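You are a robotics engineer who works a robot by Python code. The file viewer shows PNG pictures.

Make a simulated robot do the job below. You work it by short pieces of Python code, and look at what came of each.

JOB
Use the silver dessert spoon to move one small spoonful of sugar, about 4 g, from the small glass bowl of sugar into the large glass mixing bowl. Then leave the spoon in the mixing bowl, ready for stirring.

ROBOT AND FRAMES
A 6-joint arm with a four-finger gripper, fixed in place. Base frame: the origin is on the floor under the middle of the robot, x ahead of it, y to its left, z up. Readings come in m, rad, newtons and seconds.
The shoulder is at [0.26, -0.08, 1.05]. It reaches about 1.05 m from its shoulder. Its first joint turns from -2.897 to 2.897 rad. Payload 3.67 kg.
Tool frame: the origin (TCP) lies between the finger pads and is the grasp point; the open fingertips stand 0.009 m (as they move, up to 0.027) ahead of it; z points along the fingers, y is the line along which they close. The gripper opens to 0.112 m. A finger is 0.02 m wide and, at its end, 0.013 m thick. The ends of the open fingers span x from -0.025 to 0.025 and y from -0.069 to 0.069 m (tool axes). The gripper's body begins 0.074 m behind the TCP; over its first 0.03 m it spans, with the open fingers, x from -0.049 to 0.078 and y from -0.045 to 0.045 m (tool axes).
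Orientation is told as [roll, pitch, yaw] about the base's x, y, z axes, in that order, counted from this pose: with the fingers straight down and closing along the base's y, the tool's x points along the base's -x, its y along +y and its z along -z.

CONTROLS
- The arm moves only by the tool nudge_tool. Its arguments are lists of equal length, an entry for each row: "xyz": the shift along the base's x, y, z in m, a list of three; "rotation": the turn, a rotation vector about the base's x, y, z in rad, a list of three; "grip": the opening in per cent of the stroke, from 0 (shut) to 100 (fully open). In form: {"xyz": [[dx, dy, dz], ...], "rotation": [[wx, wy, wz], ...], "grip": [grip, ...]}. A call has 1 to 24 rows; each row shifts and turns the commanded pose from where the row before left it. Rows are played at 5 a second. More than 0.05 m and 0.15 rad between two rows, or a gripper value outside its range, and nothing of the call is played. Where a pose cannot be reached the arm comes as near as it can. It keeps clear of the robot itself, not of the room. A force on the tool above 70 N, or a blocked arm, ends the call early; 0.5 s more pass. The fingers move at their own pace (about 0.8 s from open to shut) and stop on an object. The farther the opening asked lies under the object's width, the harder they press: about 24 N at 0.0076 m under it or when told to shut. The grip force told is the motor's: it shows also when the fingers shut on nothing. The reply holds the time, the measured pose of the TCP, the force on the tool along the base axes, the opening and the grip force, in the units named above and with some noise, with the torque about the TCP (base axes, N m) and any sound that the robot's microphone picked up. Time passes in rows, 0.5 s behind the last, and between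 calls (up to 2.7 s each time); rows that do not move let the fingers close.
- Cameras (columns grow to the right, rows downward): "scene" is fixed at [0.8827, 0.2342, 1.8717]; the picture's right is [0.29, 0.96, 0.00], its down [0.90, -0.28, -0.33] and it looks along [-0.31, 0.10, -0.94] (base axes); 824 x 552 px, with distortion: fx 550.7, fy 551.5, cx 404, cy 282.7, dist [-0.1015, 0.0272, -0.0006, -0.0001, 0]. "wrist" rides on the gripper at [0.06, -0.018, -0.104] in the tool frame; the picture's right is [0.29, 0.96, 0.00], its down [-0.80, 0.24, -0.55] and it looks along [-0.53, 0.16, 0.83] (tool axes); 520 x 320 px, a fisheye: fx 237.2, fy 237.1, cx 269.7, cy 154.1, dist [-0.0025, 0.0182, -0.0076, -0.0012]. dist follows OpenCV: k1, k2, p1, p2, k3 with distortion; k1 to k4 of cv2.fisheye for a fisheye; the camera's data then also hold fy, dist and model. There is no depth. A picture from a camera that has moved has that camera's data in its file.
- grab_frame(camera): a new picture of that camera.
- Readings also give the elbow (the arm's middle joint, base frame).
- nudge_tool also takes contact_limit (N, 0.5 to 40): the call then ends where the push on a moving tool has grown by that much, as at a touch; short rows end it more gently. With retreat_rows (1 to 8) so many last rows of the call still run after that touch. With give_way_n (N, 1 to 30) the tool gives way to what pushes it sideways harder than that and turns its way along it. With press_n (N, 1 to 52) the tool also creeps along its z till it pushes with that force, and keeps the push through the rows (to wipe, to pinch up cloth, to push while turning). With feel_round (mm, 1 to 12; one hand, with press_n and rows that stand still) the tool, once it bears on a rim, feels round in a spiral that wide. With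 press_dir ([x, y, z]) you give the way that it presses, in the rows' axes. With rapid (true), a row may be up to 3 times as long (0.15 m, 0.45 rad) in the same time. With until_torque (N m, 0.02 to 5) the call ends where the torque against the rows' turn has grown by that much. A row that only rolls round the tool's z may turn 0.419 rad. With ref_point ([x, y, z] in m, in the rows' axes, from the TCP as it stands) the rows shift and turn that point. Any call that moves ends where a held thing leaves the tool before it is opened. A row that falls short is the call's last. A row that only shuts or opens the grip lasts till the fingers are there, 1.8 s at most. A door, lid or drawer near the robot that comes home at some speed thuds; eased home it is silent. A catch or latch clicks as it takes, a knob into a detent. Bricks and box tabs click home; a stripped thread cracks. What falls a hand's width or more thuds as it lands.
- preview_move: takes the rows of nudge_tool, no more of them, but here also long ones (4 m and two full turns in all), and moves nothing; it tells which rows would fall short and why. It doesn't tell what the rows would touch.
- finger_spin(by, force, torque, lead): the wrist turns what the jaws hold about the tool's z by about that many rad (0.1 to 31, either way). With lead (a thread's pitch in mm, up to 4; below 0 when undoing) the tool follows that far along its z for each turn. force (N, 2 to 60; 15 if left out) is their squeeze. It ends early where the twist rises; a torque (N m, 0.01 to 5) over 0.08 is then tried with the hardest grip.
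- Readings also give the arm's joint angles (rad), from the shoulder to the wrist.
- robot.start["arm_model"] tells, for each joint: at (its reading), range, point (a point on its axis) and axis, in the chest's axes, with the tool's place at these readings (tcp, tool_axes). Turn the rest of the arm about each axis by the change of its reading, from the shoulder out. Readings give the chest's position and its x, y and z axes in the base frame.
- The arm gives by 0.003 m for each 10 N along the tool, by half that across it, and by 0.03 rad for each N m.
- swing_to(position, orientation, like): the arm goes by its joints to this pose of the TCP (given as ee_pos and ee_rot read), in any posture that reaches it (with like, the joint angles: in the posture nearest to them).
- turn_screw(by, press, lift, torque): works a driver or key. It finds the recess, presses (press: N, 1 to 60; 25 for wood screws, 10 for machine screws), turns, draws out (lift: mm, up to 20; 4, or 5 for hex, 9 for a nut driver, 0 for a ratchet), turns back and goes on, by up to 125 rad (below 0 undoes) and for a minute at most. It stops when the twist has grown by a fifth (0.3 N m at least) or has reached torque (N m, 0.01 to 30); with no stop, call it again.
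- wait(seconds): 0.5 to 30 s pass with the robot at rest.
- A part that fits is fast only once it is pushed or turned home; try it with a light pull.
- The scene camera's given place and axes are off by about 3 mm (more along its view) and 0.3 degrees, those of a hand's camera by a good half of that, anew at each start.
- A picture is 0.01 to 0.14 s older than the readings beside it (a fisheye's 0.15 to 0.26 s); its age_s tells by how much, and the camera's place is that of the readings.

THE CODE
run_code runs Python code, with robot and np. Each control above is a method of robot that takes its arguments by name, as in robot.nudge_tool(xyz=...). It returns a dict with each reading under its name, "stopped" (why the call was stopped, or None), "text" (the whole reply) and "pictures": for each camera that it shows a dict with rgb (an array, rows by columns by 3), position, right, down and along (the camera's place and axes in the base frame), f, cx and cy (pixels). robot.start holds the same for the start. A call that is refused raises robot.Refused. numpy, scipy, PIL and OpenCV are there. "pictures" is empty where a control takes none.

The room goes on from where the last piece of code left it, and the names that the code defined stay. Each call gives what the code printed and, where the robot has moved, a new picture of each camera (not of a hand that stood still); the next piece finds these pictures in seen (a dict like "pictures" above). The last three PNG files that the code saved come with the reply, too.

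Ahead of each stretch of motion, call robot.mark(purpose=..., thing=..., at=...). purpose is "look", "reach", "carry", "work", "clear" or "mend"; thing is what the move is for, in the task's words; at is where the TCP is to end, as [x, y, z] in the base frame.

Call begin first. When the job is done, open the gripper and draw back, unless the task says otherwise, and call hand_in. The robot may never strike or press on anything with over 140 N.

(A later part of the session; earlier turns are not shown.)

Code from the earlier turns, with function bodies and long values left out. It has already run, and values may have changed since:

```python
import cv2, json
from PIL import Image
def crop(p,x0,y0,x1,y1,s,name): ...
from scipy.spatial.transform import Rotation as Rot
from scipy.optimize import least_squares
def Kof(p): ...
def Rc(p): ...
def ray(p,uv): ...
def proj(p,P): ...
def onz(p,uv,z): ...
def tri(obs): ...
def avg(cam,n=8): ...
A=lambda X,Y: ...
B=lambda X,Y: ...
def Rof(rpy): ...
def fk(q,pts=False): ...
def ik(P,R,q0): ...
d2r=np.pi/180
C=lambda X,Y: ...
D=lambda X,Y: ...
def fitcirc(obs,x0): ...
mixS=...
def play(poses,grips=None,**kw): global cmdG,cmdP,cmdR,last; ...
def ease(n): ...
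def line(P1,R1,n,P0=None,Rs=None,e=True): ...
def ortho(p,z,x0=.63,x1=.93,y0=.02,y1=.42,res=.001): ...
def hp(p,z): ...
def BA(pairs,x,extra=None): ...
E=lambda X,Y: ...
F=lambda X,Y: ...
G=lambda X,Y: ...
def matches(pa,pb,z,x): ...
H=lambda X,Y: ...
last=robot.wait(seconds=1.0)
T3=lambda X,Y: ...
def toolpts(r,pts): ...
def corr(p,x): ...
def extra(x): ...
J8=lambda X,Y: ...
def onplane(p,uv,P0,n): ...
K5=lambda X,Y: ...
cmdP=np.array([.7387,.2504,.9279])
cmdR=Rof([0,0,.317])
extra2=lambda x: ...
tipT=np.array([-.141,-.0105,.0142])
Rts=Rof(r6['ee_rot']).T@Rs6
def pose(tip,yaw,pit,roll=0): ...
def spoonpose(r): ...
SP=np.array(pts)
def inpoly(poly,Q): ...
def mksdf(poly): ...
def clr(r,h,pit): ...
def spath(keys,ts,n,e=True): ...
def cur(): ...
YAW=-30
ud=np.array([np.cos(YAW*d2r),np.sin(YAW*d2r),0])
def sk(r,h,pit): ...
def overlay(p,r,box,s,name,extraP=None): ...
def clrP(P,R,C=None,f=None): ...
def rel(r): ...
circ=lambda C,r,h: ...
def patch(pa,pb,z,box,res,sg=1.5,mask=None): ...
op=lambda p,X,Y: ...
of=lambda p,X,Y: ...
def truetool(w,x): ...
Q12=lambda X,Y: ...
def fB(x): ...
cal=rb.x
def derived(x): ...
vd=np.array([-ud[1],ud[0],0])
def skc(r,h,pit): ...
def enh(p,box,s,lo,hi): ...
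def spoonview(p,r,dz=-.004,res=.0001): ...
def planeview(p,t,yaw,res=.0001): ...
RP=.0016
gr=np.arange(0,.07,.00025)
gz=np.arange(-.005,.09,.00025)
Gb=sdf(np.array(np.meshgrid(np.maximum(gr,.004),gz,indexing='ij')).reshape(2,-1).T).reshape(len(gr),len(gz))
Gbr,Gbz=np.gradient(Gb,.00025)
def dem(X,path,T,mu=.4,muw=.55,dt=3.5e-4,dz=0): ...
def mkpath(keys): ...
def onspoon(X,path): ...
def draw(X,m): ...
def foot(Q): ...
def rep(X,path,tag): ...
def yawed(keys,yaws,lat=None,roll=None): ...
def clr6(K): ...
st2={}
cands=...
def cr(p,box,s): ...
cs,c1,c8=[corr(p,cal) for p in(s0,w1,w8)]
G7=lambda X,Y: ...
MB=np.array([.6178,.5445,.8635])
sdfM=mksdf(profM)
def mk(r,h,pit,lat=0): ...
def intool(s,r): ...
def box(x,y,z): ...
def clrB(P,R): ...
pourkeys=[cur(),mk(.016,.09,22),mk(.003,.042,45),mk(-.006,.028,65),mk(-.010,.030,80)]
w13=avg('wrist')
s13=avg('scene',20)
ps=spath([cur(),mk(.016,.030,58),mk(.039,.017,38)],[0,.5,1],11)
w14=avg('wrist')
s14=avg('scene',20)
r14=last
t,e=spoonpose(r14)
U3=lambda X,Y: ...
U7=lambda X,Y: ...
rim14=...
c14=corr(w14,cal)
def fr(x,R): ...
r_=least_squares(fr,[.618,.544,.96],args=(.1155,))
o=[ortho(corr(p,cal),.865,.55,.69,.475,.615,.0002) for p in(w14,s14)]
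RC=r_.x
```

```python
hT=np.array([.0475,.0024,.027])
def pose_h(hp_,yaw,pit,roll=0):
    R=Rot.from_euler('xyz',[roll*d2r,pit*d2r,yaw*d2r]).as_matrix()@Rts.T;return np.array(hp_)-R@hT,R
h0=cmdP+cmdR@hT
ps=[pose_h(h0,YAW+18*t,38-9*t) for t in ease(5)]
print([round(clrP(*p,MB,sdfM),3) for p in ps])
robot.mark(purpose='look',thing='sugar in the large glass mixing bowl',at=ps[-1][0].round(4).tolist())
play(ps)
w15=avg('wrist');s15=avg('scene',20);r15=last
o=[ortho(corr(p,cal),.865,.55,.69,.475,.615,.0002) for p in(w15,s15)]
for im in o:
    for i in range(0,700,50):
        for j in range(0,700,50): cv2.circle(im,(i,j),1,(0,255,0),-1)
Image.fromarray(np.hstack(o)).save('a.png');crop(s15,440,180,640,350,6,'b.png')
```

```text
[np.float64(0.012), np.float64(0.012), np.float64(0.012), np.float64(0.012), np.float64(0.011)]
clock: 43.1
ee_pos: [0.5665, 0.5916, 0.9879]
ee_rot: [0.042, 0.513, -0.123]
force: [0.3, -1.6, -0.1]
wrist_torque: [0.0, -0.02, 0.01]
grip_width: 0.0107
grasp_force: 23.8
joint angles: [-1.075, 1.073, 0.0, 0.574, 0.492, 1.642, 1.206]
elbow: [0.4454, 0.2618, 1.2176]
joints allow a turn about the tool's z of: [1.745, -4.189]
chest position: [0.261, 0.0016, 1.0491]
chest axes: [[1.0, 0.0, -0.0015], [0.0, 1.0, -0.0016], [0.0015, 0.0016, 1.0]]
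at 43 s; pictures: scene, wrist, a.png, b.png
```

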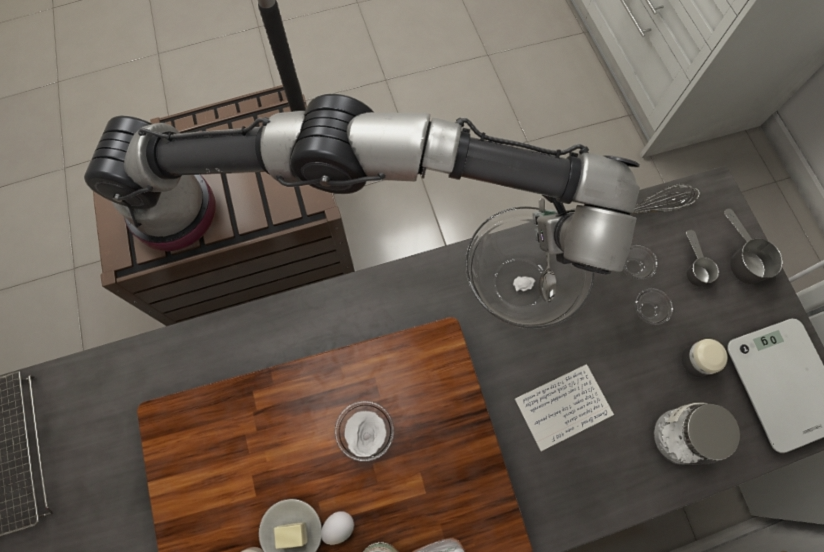

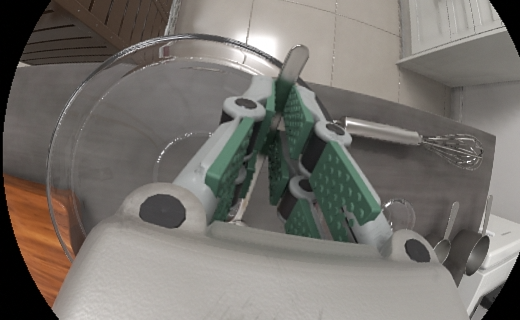

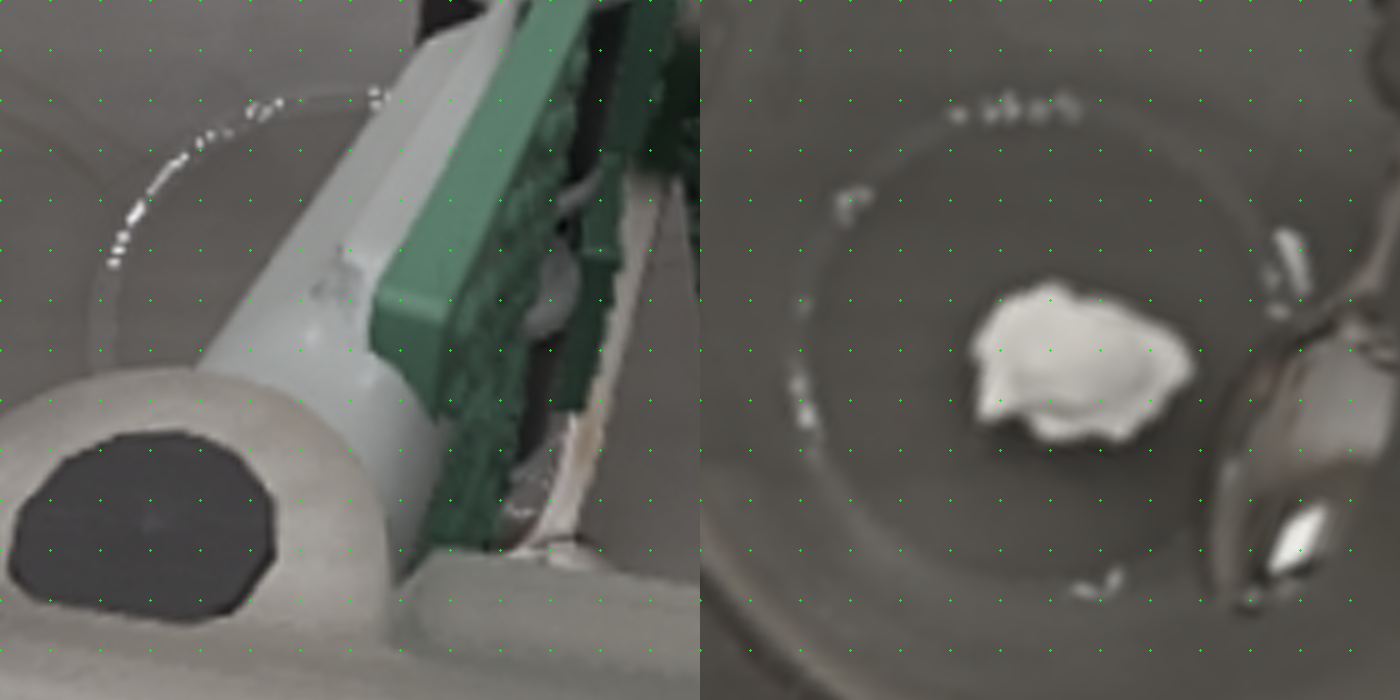

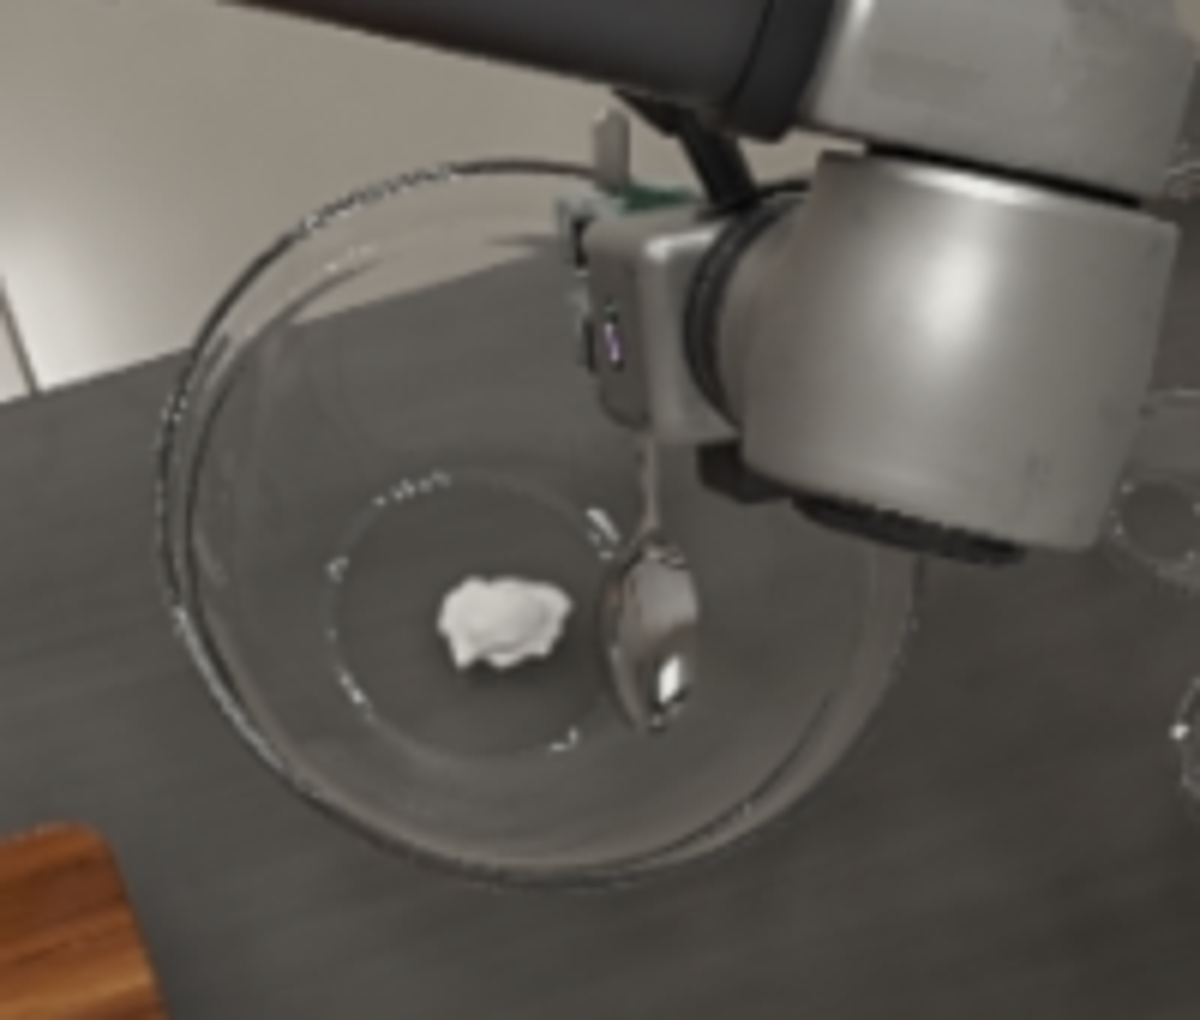

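```python
s15=avg('scene',40)
Image.fromarray(np.hstack([enh(s15,(505,266,545,302),18,120,215),enh(s15,(318,510,358,546),18,60,230)])).save('a.png')
o=ortho(corr(s15,cal),.865,.595,.65,.52,.58,.0002).astype(float).mean(2);print('area',[(th,(o>th).sum()*.04) for th in(120,135,150)])
print(s15['rgb'][274:294,511:537].mean(2).round().astype(int))
Gb0,Gbr0,Gbz0=Gb,Gbr,Gbz;ims=[]
pE=mkpath(cands['E']);pP=mkpath([(.033,.058,0),(.016,.06,22),(.003,.046,45),(-.006,.032,65),(-.010,.034,80),(-.011,.05,80)])
for mu,muw in((.22,.5),(.1,.5)):
    Gb,Gbr,Gbz=Gb0,Gbr0,Gbz0
    X2=dem(st2[mu,muw],pE,2.6,mu,muw);m=rep(X2,pE,mu)
    Gb=np.tile(gz-.004,(len(gr),1));Gbr=Gb*0;Gbz=Gb*0+1
    for mu2,muw2 in((mu,muw),(.6,.9)):
        X3=dem(X2[m],pP,3.0,mu2,muw2);print('heap',mu2,foot(X3-X3.mean(0)-[.03,0,0]),X3[:,2].max()-.004+RP);ims.append(draw(X3+[0,0,.008],np.zeros(len(X3),bool)))
Gb,Gbr,Gbz=Gb0,Gbr0,Gbz0
Image.fromarray(np.hstack(ims)).save('b.png')
Image.fromarray(enh(s15,(334,400,398,464),15,90,220)).save('c.png')
```

```text
area [(120, np.float64(969.24)), (135, np.float64(919.96)), (150, np.float64(829.16))]
[[ 75  76  76  76  76  75  74  72  72  72  71  72  71  71  71  71  71  71  71  72  72  72  72  73  74  73]
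 [ 76  76  76  75  75  72  72  76  76  71  67  71  73  74  74  71  70  69  69  69  70  69  71  72  72  73]
 [ 75  75  74  73  71  70  95 127 127 106  86 103 117 125 123 108  93  82  76  76  72  67  68  71  71  71]
 [ 75  74  73  69  74  98 158 188 187 171 154 168 179 184 179 164 152 145 137 134 117  93  72  66  69  69]
 [ 74  73  70  81 125 166 196 199 198 198 195 194 193 187 184 181 179 180 182 182 174 155 115  74  65  67]
 [ 75  72  76 131 189 200 200 197 197 199 199 198 197 192 189 187 181 177 183 186 187 184 166 113  70  65]
 [ 74  69  89 171 201 199 196 194 195 196 197 197 196 192 188 185 179 173 170 168 179 182 181 148  88  64]
 [ 72  70 108 182 199 196 193 193 193 194 196 194 193 190 185 179 174 171 166 158 166 176 177 139  83  63]
 [ 69  73 128 189 196 192 191 193 196 195 194 192 189 185 179 174 170 167 161 151 156 169 153  99  63  61]
 [ 68  79 149 196 195 189 189 192 196 195 192 188 183 178 175 169 164 161 153 145 157 165 122  67  56  60]
 [ 70  79 145 187 193 188 186 186 191 190 185 182 179 176 172 167 161 156 151 154 166 163 112  59  55  59]
 [ 71  71 106 147 185 190 183 174 175 174 173 176 179 177 174 166 157 155 155 162 169 154  99  56  55  57]
 [ 71  67  69  99 169 192 185 169 165 170 172 175 177 176 169 155 149 155 159 166 159 109  65  51  54  56]
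 [ 71  68  61  78 157 196 193 180 169 167 162 153 148 147 145 145 157 167 170 174 141  71  47  51  54  55]
 [ 70  68  63  68 129 197 197 186 164 144 141 143 140 141 148 162 162 157 160 166 110  53  48  53  54  56]
 [ 71  70  66  63 106 193 194 165 122 111 137 174 184 181 171 147 106  84  83  85  57  48  51  54  55  56]
 [ 73  72  69  63  81 154 152 105  62  57  87 139 167 154 121  86  58  47  46  49  49  51  53  54  55  56]
 [ 75  73  71  66  65  91  85  59  47  47  51  70  87  72  57  50  49  51  52  53  54  54  55  56  57  58]
 [ 75  74  72  70  67  69  64  57  53  53  53  52  55  51  51  53  53  54  55  56  57  58  58  58  59  59]
 [ 75  74  73  72  70  72  68  61  56  55  56  57  60  58  57  56  56  56  57  59  60  61  61  61  61  61]]
0.22 g 4.19 area 819 len 40.5 top 5.9
heap 0.22 1158.92 0.0031918267599091114
heap 0.6 1168.44 0.061734759194704995
0.1 g 4.06 area 933 len 45.1 top 6.0
heap 0.1 926.64 0.0031918259488850857
heap 0.6 1086.8 0.06240655571973618
at 43 s; pictures: a.png, b.png, c.png
```

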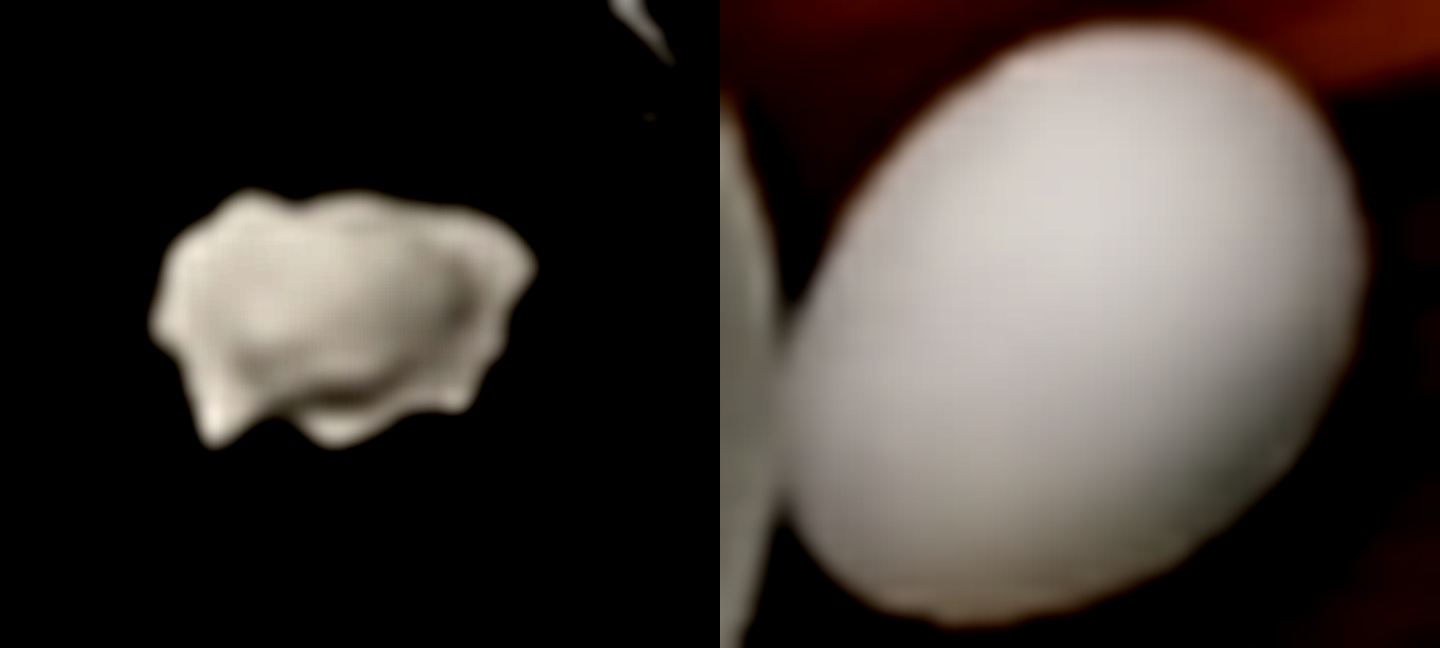

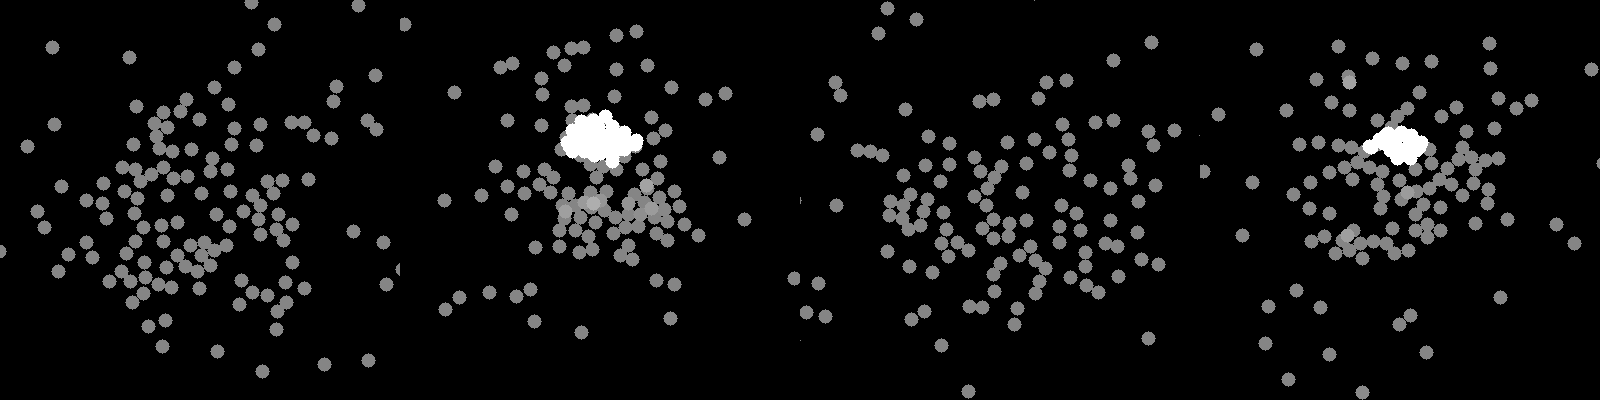

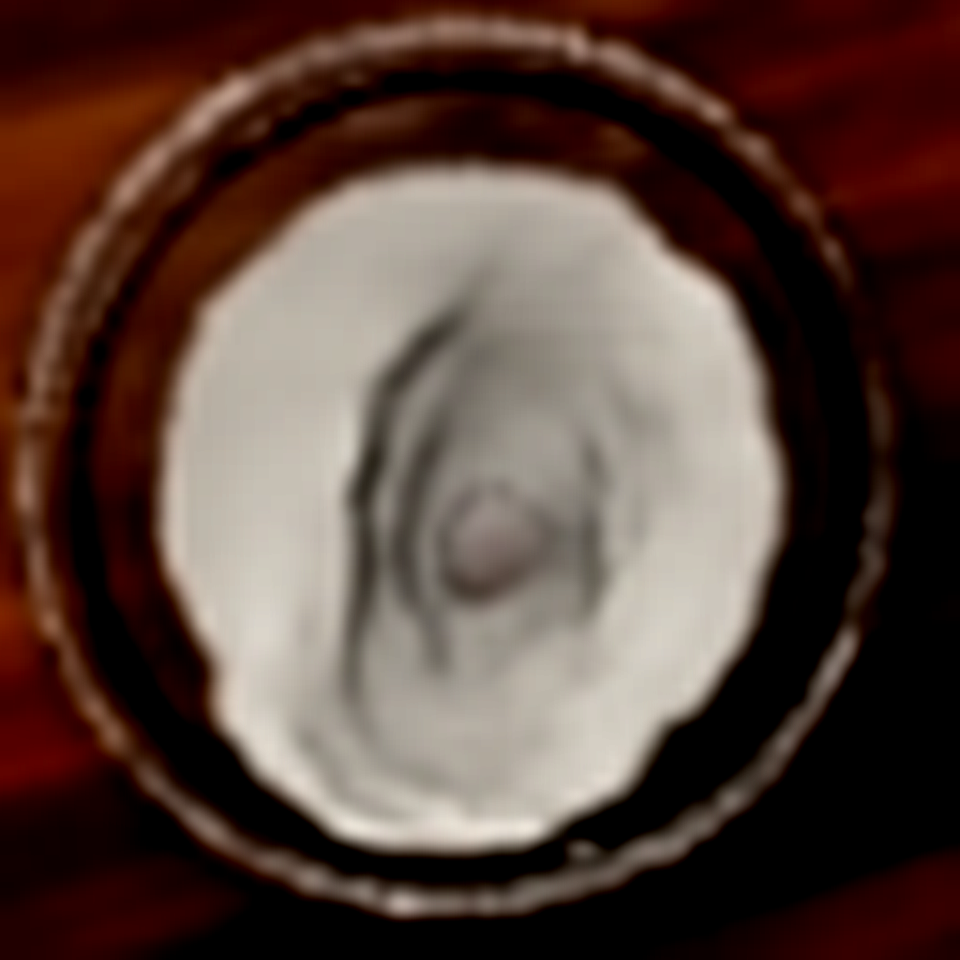

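```python
YP=-29;up_=np.array([np.cos(YP*d2r),np.sin(YP*d2r),0]);MC=np.array([.6178,.5440,0])
def gaps(P,R):
    Rs=R@Rts;Q=SP[:480]@Rs.T+P+R@tipT;low=Q[:,2].min()-.8635
    a=P+R@np.array([.0475,.0024,.0283])-MC;b=P+R@np.array([.02,.001,.026])-MC
    a=np.array([np.hypot(*a[:2]),a[2]]);b=np.array([np.hypot(*b[:2]),b[2]]);d=(a-b)/np.linalg.norm(a-b);n=np.array([-d[1],d[0]]);c=np.array([.1133,.9582])
    fc=np.array([P+R@np.array([.025,y,.0275])-MC for y in(-.025,.025)])
    return dict(low=round(low,4),rim=round((a-c)@n-.002,4),over=round((a-c)@d,4),fr=np.hypot(fc[:,0],fc[:,1]),fz=fc[:,2])
for r_t,pit in((.037,38),(.038,38),(.039,38),(.038,38.5)):
    print(r_t,pit,gaps(*pose(MC+up_*r_t+[0,0,.8660],YP,pit)))
P14,R14=pose(mk(.039,.017,38)[:3],YAW,38);offP=np.array(r14['ee_pos'])-P14;print(offP,np.array(r15['ee_pos'])-cmdP,Rot.from_matrix(Rof(r14['ee_rot'])@R14.T).as_rotvec(),Rot.from_matrix(Rof(r15['ee_rot'])@cmdR.T).as_rotvec())
off=(offP+np.array(r15['ee_pos'])-cmdP)/2
Pf,Rf=pose(MC+up_*.038+[0,0,.8665],YP,38.2);Pf=Pf-off
ps=line(Pf+[0,0,.010],Rf,5)+[(Pf+[0,0,z],Rf) for z in(.006,.003,.001,0)]
robot.mark(purpose='carry',thing='silver dessert spoon',at=(Pf+off).round(4).tolist())
play(ps,contact_limit=2.5)
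w16=avg('wrist');s16=avg('scene');r16=last
print(gaps(np.array(r16['ee_pos']),Rof(r16['ee_rot'])),spoonpose(r16))
crop(w16,210,10,380,130,7,'c.png');overlay(s16,r16,(460,180,610,330),7,'a.png')
```

```text
0.037 38 {'low': np.float64(0.0014), 'rim': np.float64(0.0059), 'over': np.float64(0.0132), 'fr': array([0.1039, 0.1056]), 'fz': array([0.9575, 0.96  ])}
0.038 38 {'low': np.float64(0.0014), 'rim': np.float64(0.0065), 'over': np.float64(0.0124), 'fr': array([0.1029, 0.1046]), 'fz': array([0.9575, 0.96  ])}
0.039 38 {'low': np.float64(0.0014), 'rim': np.float64(0.0071), 'over': np.float64(0.0116), 'fr': array([0.102 , 0.1036]), 'fz': array([0.9575, 0.96  ])}
0.038 38.5 {'low': np.float64(0.0015), 'rim': np.float64(0.008), 'over': np.float64(0.0125), 'fr': array([0.1022, 0.1038]), 'fz': array([0.9587, 0.9612])}
[-0.002  -0.0008 -0.0014] [-0.0025  0.0005 -0.    ] [0.0015 0.0051 0.0019] [-0.0019  0.0029 -0.0043]
clock: 45.3
ee_pos: [0.562, 0.5755, 0.9658]
ee_rot: [0.064, 0.669, -0.406]
force: [0.9, -0.1, -0.3]
wrist_torque: [-0.01, -0.02, -0.02]
grip_width: 0.0107
grasp_force: 23.7
joint angles: [-1.009, 0.93, 0.0, 0.949, 0.688, 1.363, 1.251]
elbow: [0.4543, 0.2311, 1.2694]
joints allow a turn about the tool's z of: [1.745, -4.189]
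chest position: [0.261, 0.0015, 1.0491]
chest axes: [[1.0, -0.0001, -0.0015], [0.0001, 1.0, -0.0014], [0.0015, 0.0014, 1.0]]
{'low': np.float64(0.0021), 'rim': np.float64(0.0074), 'over': np.float64(0.013), 'fr': array([0.1026, 0.1049]), 'fz': array([0.9585, 0.961 ])} (array([0.6514, 0.5267, 0.8667]), array([  0.0471,  38.1363, -29.1303]))
at 46 s; pictures: scene, wrist, c.png, a.png
```

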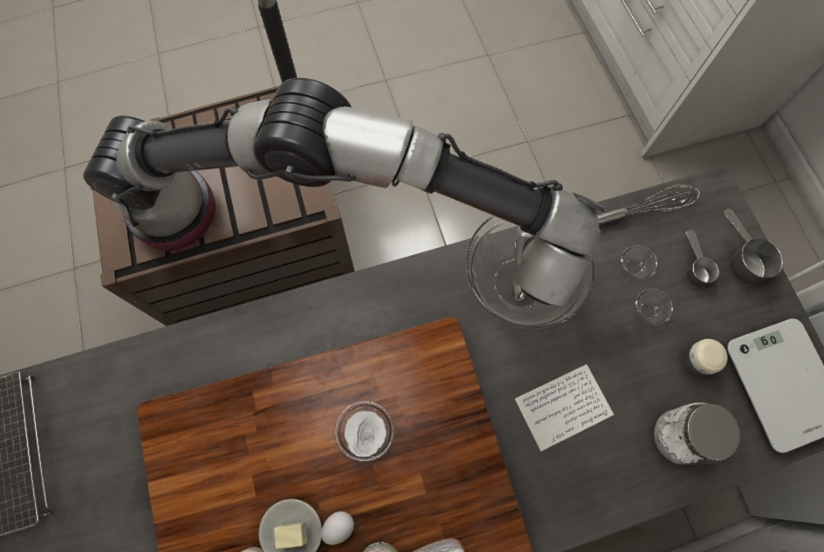

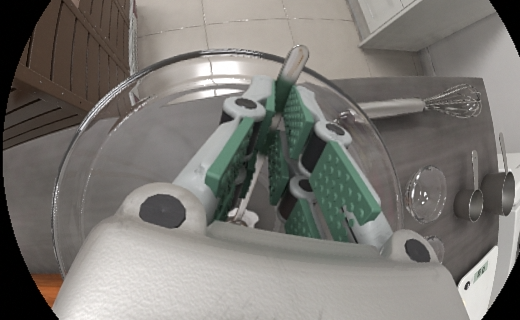

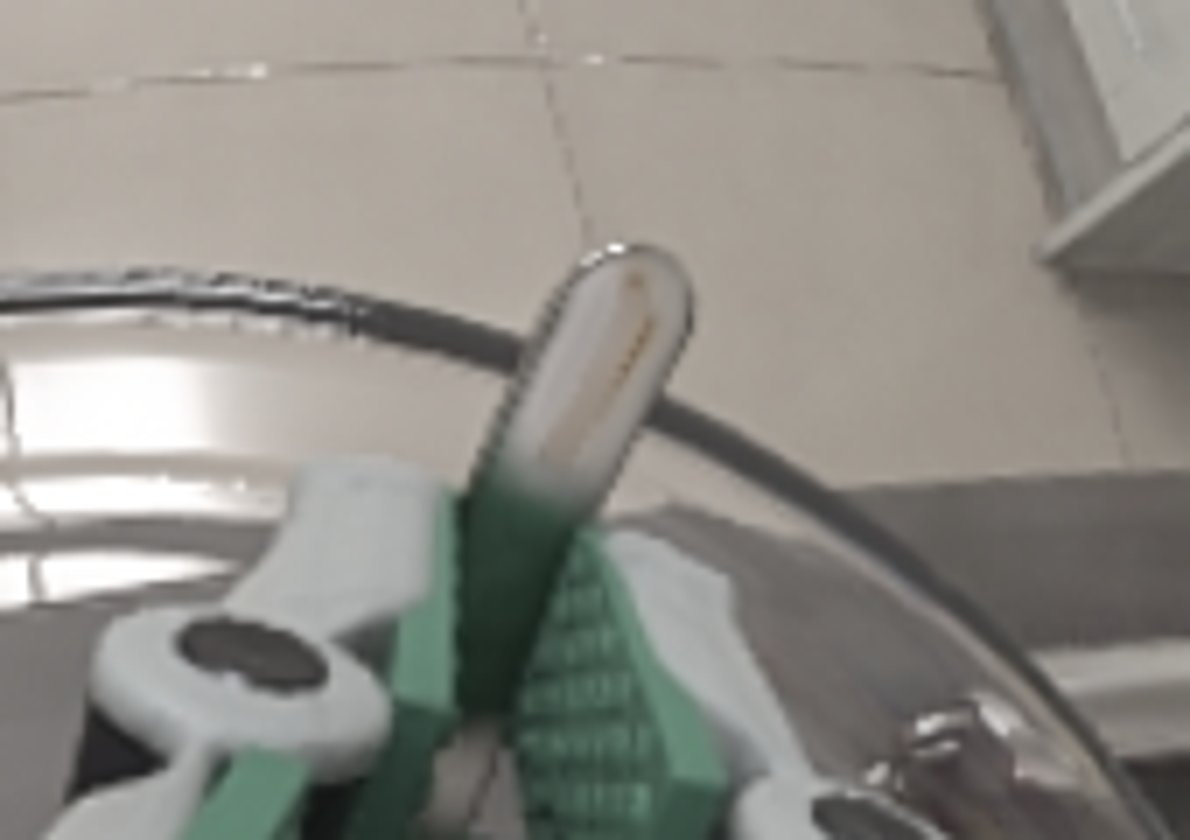

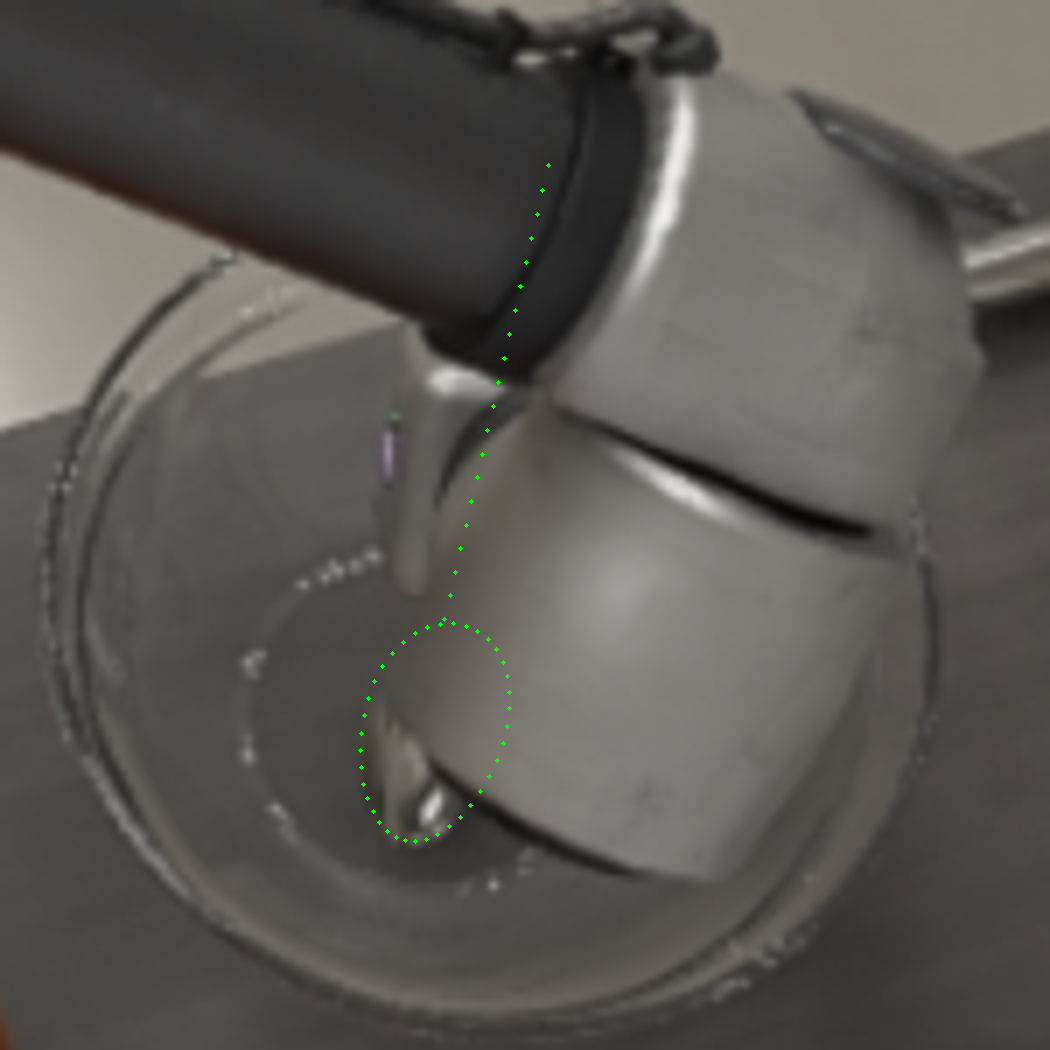

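```python
k=cur();k2=k+[0,0,-.0018,0,-1.6,0]
print(gaps(pose(k2[:3],*k2[3:])[0]+np.array(r16['ee_pos'])-cmdP,pose(k2[:3],*k2[3:])[1]))
play(spath([k,k2],[0,1],4),contact_limit=2.0)
w17=avg('wrist');r17=last
print(gaps(np.array(r17['ee_pos']),Rof(r17['ee_rot'])),spoonpose(r17))
crop(w17,210,10,380,130,7,'c.png')
Image.fromarray(np.hstack([cr(w,(215,175,275,232),8) for w in(w14,w16,w17)])).save('a.png')
```

```text
{'low': np.float64(0.0), 'rim': np.float64(0.001), 'over': np.float64(0.0119), 'fr': array([0.105 , 0.1074]), 'fz': array([0.9529, 0.9553])}
clock: 46.7
ee_pos: [0.5615, 0.5758, 0.9643]
ee_rot: [0.066, 0.662, -0.404]
force: [0.7, 0.3, -1.0]
wrist_torque: [0.01, 0.06, 0.01]
grip_width: 0.0107
grasp_force: 23.9
joint angles: [-1.012, 0.93, 0.0, 0.951, 0.681, 1.356, 1.255]
elbow: [0.4532, 0.2283, 1.2679]
joints allow a turn about the tool's z of: [1.745, -4.189]
chest position: [0.261, 0.0015, 1.0491]
chest axes: [[1.0, 0.0, -0.0015], [0.0, 1.0, -0.0014], [0.0015, 0.0014, 1.0]]
stopped in row 3: the force on the tool changed by as much as was asked; the commanded pose now lies on the row's line, as far along as the tool got
{'low': np.float64(0.0013), 'rim': np.float64(0.0056), 'over': np.float64(0.0124), 'fr': array([0.1031, 0.1054]), 'fz': array([0.9567, 0.9593])} (array([0.6516, 0.5269, 0.8659]), array([  0.2127,  37.7465, -28.9847]))
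at 47 s; pictures: scene, wrist, c.png, a.png
```

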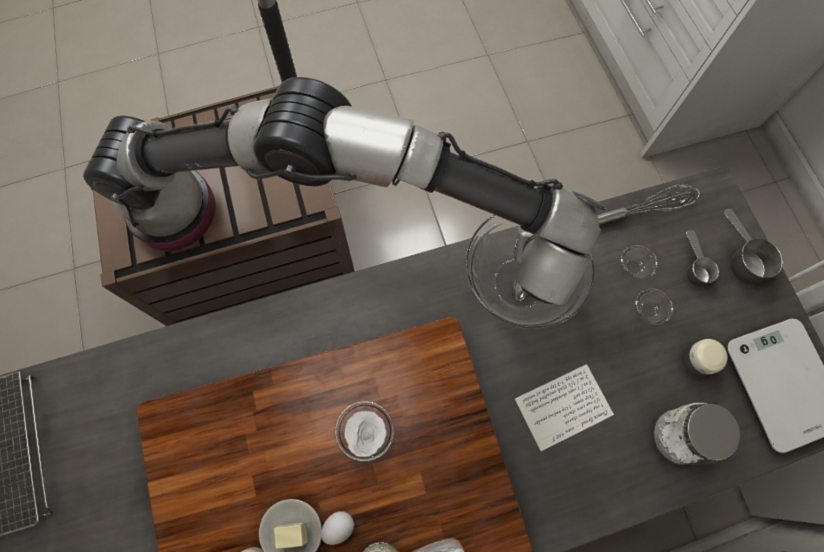

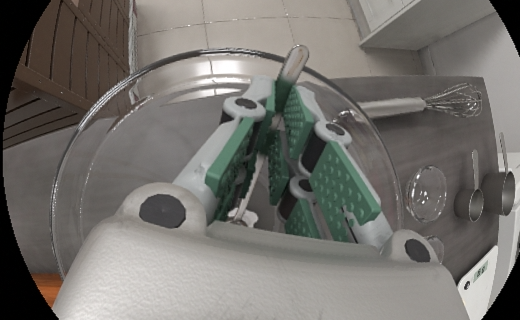

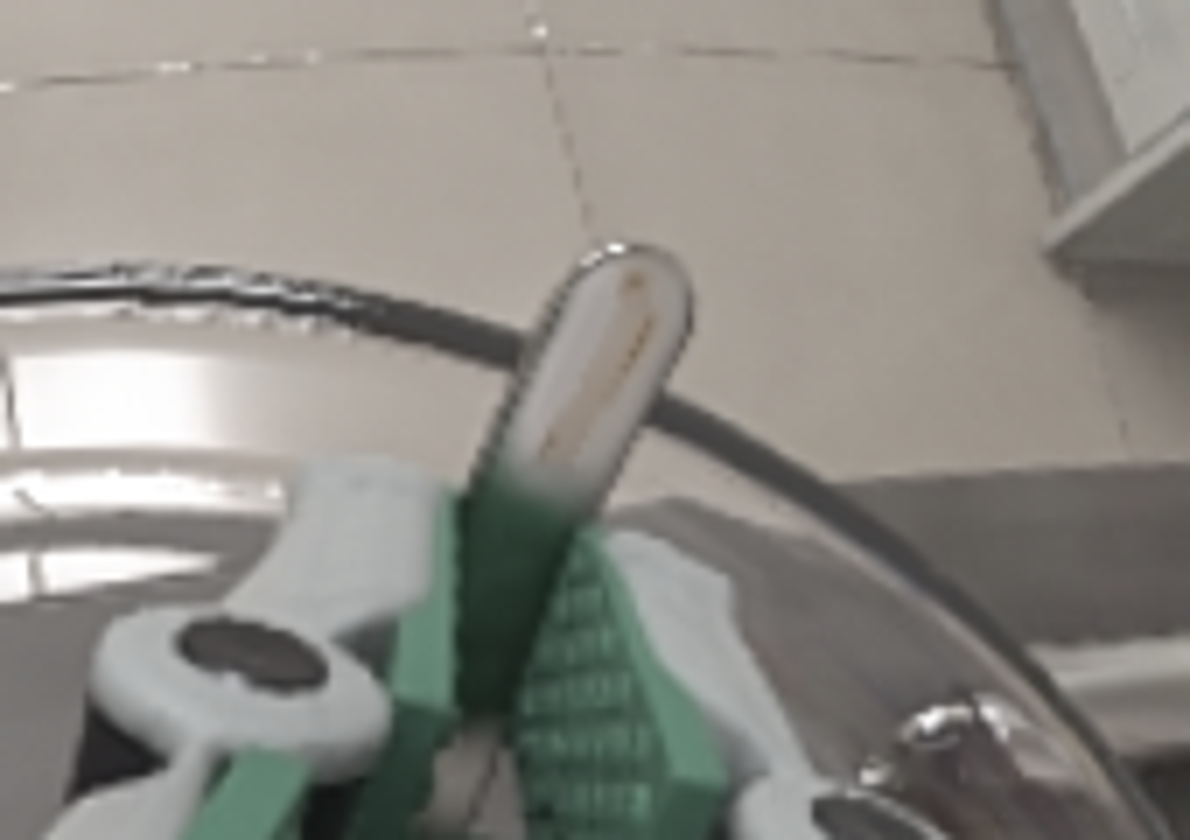

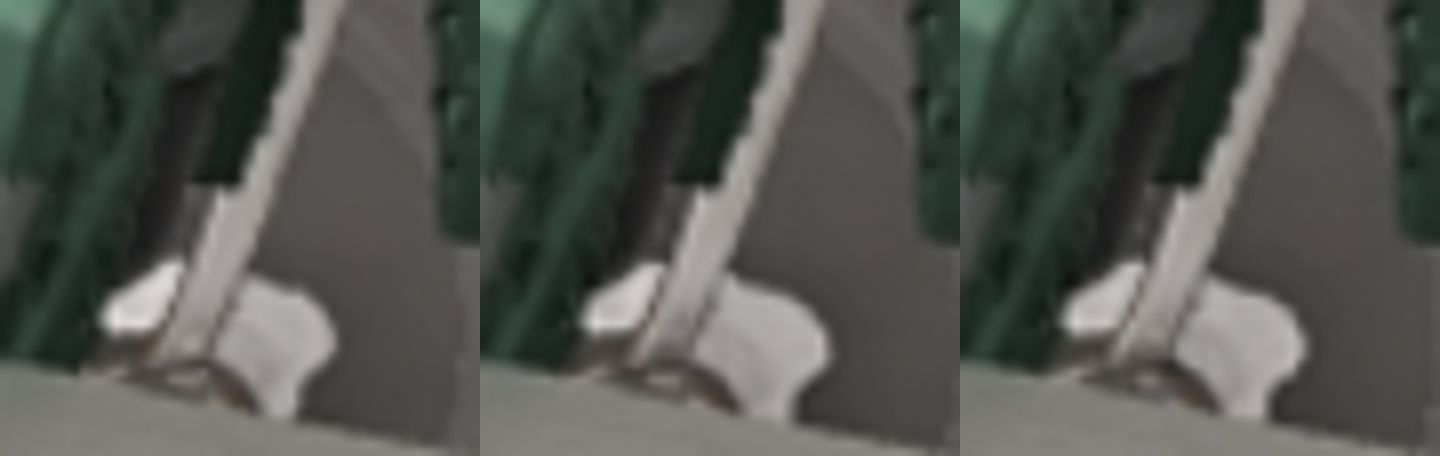

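```python
k=cur();k2=k+[0,0,-.001,0,-1.1,0]
play(spath([k,k2],[0,1],3),contact_limit=3.2)
w18=avg('wrist');r18=last
print(gaps(np.array(r18['ee_pos']),Rof(r18['ee_rot'])),spoonpose(r18))
crop(w18,210,10,380,130,7,'c.png')
```

```text
clock: 47.8
ee_pos: [0.563, 0.5744, 0.9647]
ee_rot: [0.062, 0.644, -0.408]
force: [1.1, -0.9, -0.4]
wrist_torque: [0.03, 0.03, -0.01]
grip_width: 0.0107
grasp_force: 23.6
joint angles: [-1.016, 0.925, 0.0, 0.958, 0.667, 1.349, 1.262]
elbow: [0.4514, 0.2295, 1.2742]
joints allow a turn about the tool's z of: [1.745, -4.189]
chest position: [0.261, 0.0014, 1.0491]
chest axes: [[1.0, 0.0, -0.0015], [0.0, 1.0, -0.0013], [0.0015, 0.0013, 1.0]]
stopped in row 3: the force on the tool changed by as much as was asked; the commanded pose now lies on the row's line, as far along as the tool got
{'low': np.float64(0.0034), 'rim': np.float64(0.0063), 'over': np.float64(0.0104), 'fr': array([0.1012, 0.1033]), 'fz': array([0.9565, 0.959 ])} (array([0.6545, 0.5244, 0.8682]), array([  0.116 ,  36.7021, -29.1331]))
at 48 s; pictures: scene, wrist, c.png
```

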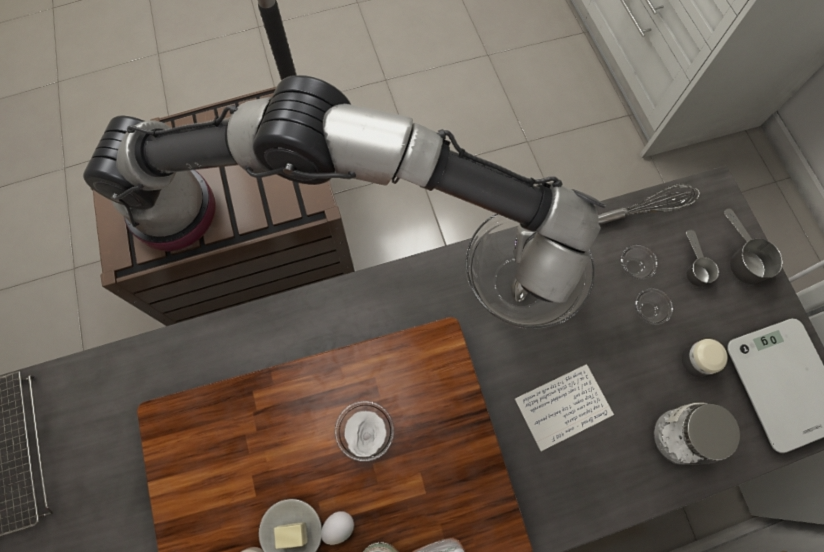

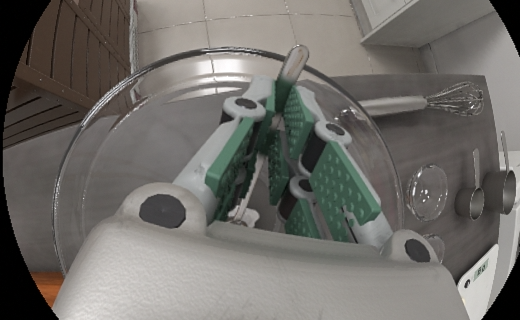

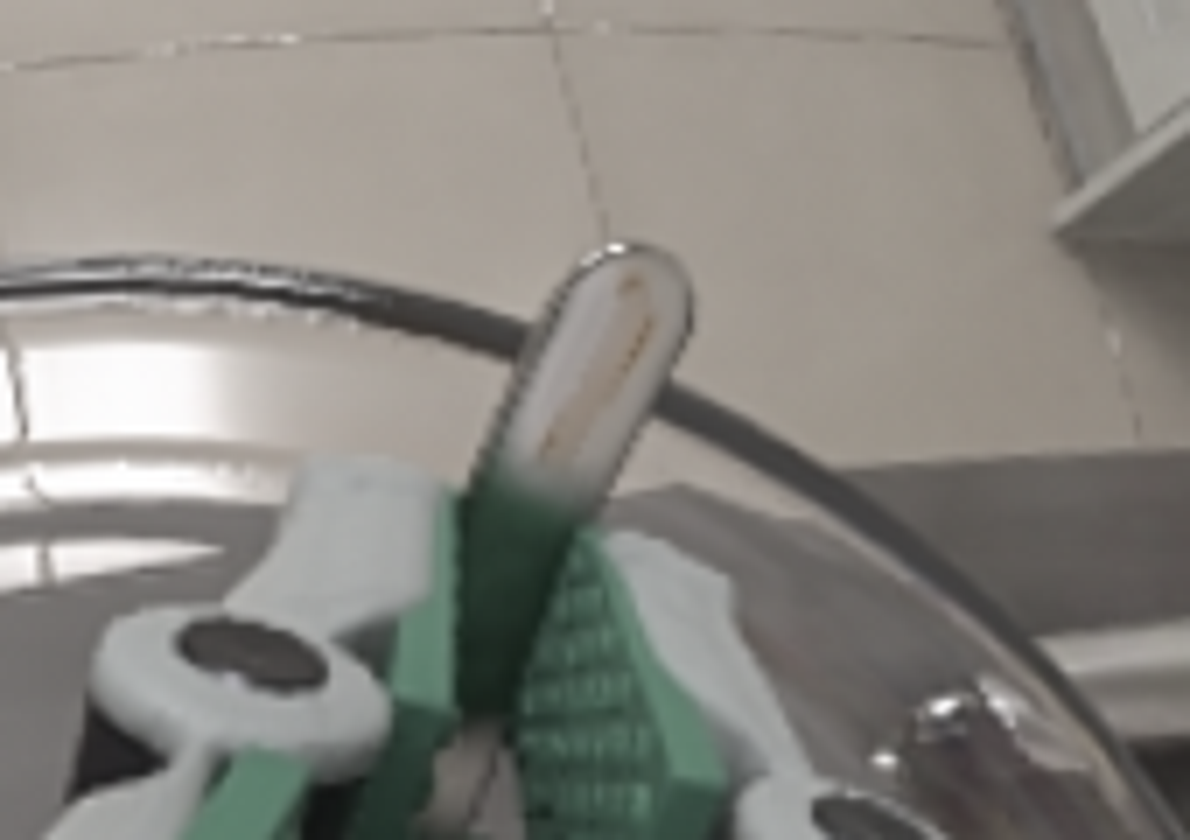

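```python
k=cur();h0=cmdP+cmdR@hT
ps=[pose_h(h0,k[3],k[4]+d,k[5]) for d in(.5,1.,1.,1.,1.)]
robot.mark(purpose='clear',thing='silver dessert spoon',at=ps[-1][0].round(4).tolist())
play(ps,[0,0,14,22,22])
w19=avg('wrist');s19=avg('scene');r19=last
crop(w19,150,20,390,240,5,'c.png');crop(s19,440,180,640,350,6,'b.png')
```

```text
clock: 49.9
ee_pos: [0.5608, 0.5765, 0.9636]
ee_rot: [0.057, 0.661, -0.411]
force: [0.2, -0.3, -0.5]
mean force: [0.08, 0.07, -0.11]
wrist_torque: [0.02, 0.04, 0.03]
grip_width: 0.0244
grasp_force: 0.0
joint angles: [-1.012, 0.929, 0.0, 0.956, 0.681, 1.354, 1.258]
elbow: [0.4545, 0.2274, 1.272]
joints allow a turn about the tool's z of: [1.745, -4.189]
chest position: [0.261, 0.0015, 1.0491]
chest axes: [[1.0, 0.0, -0.0015], [0.0, 1.0, -0.0014], [0.0015, 0.0014, 1.0]]
at 50 s; pictures: scene, wrist, c.png, b.png
```

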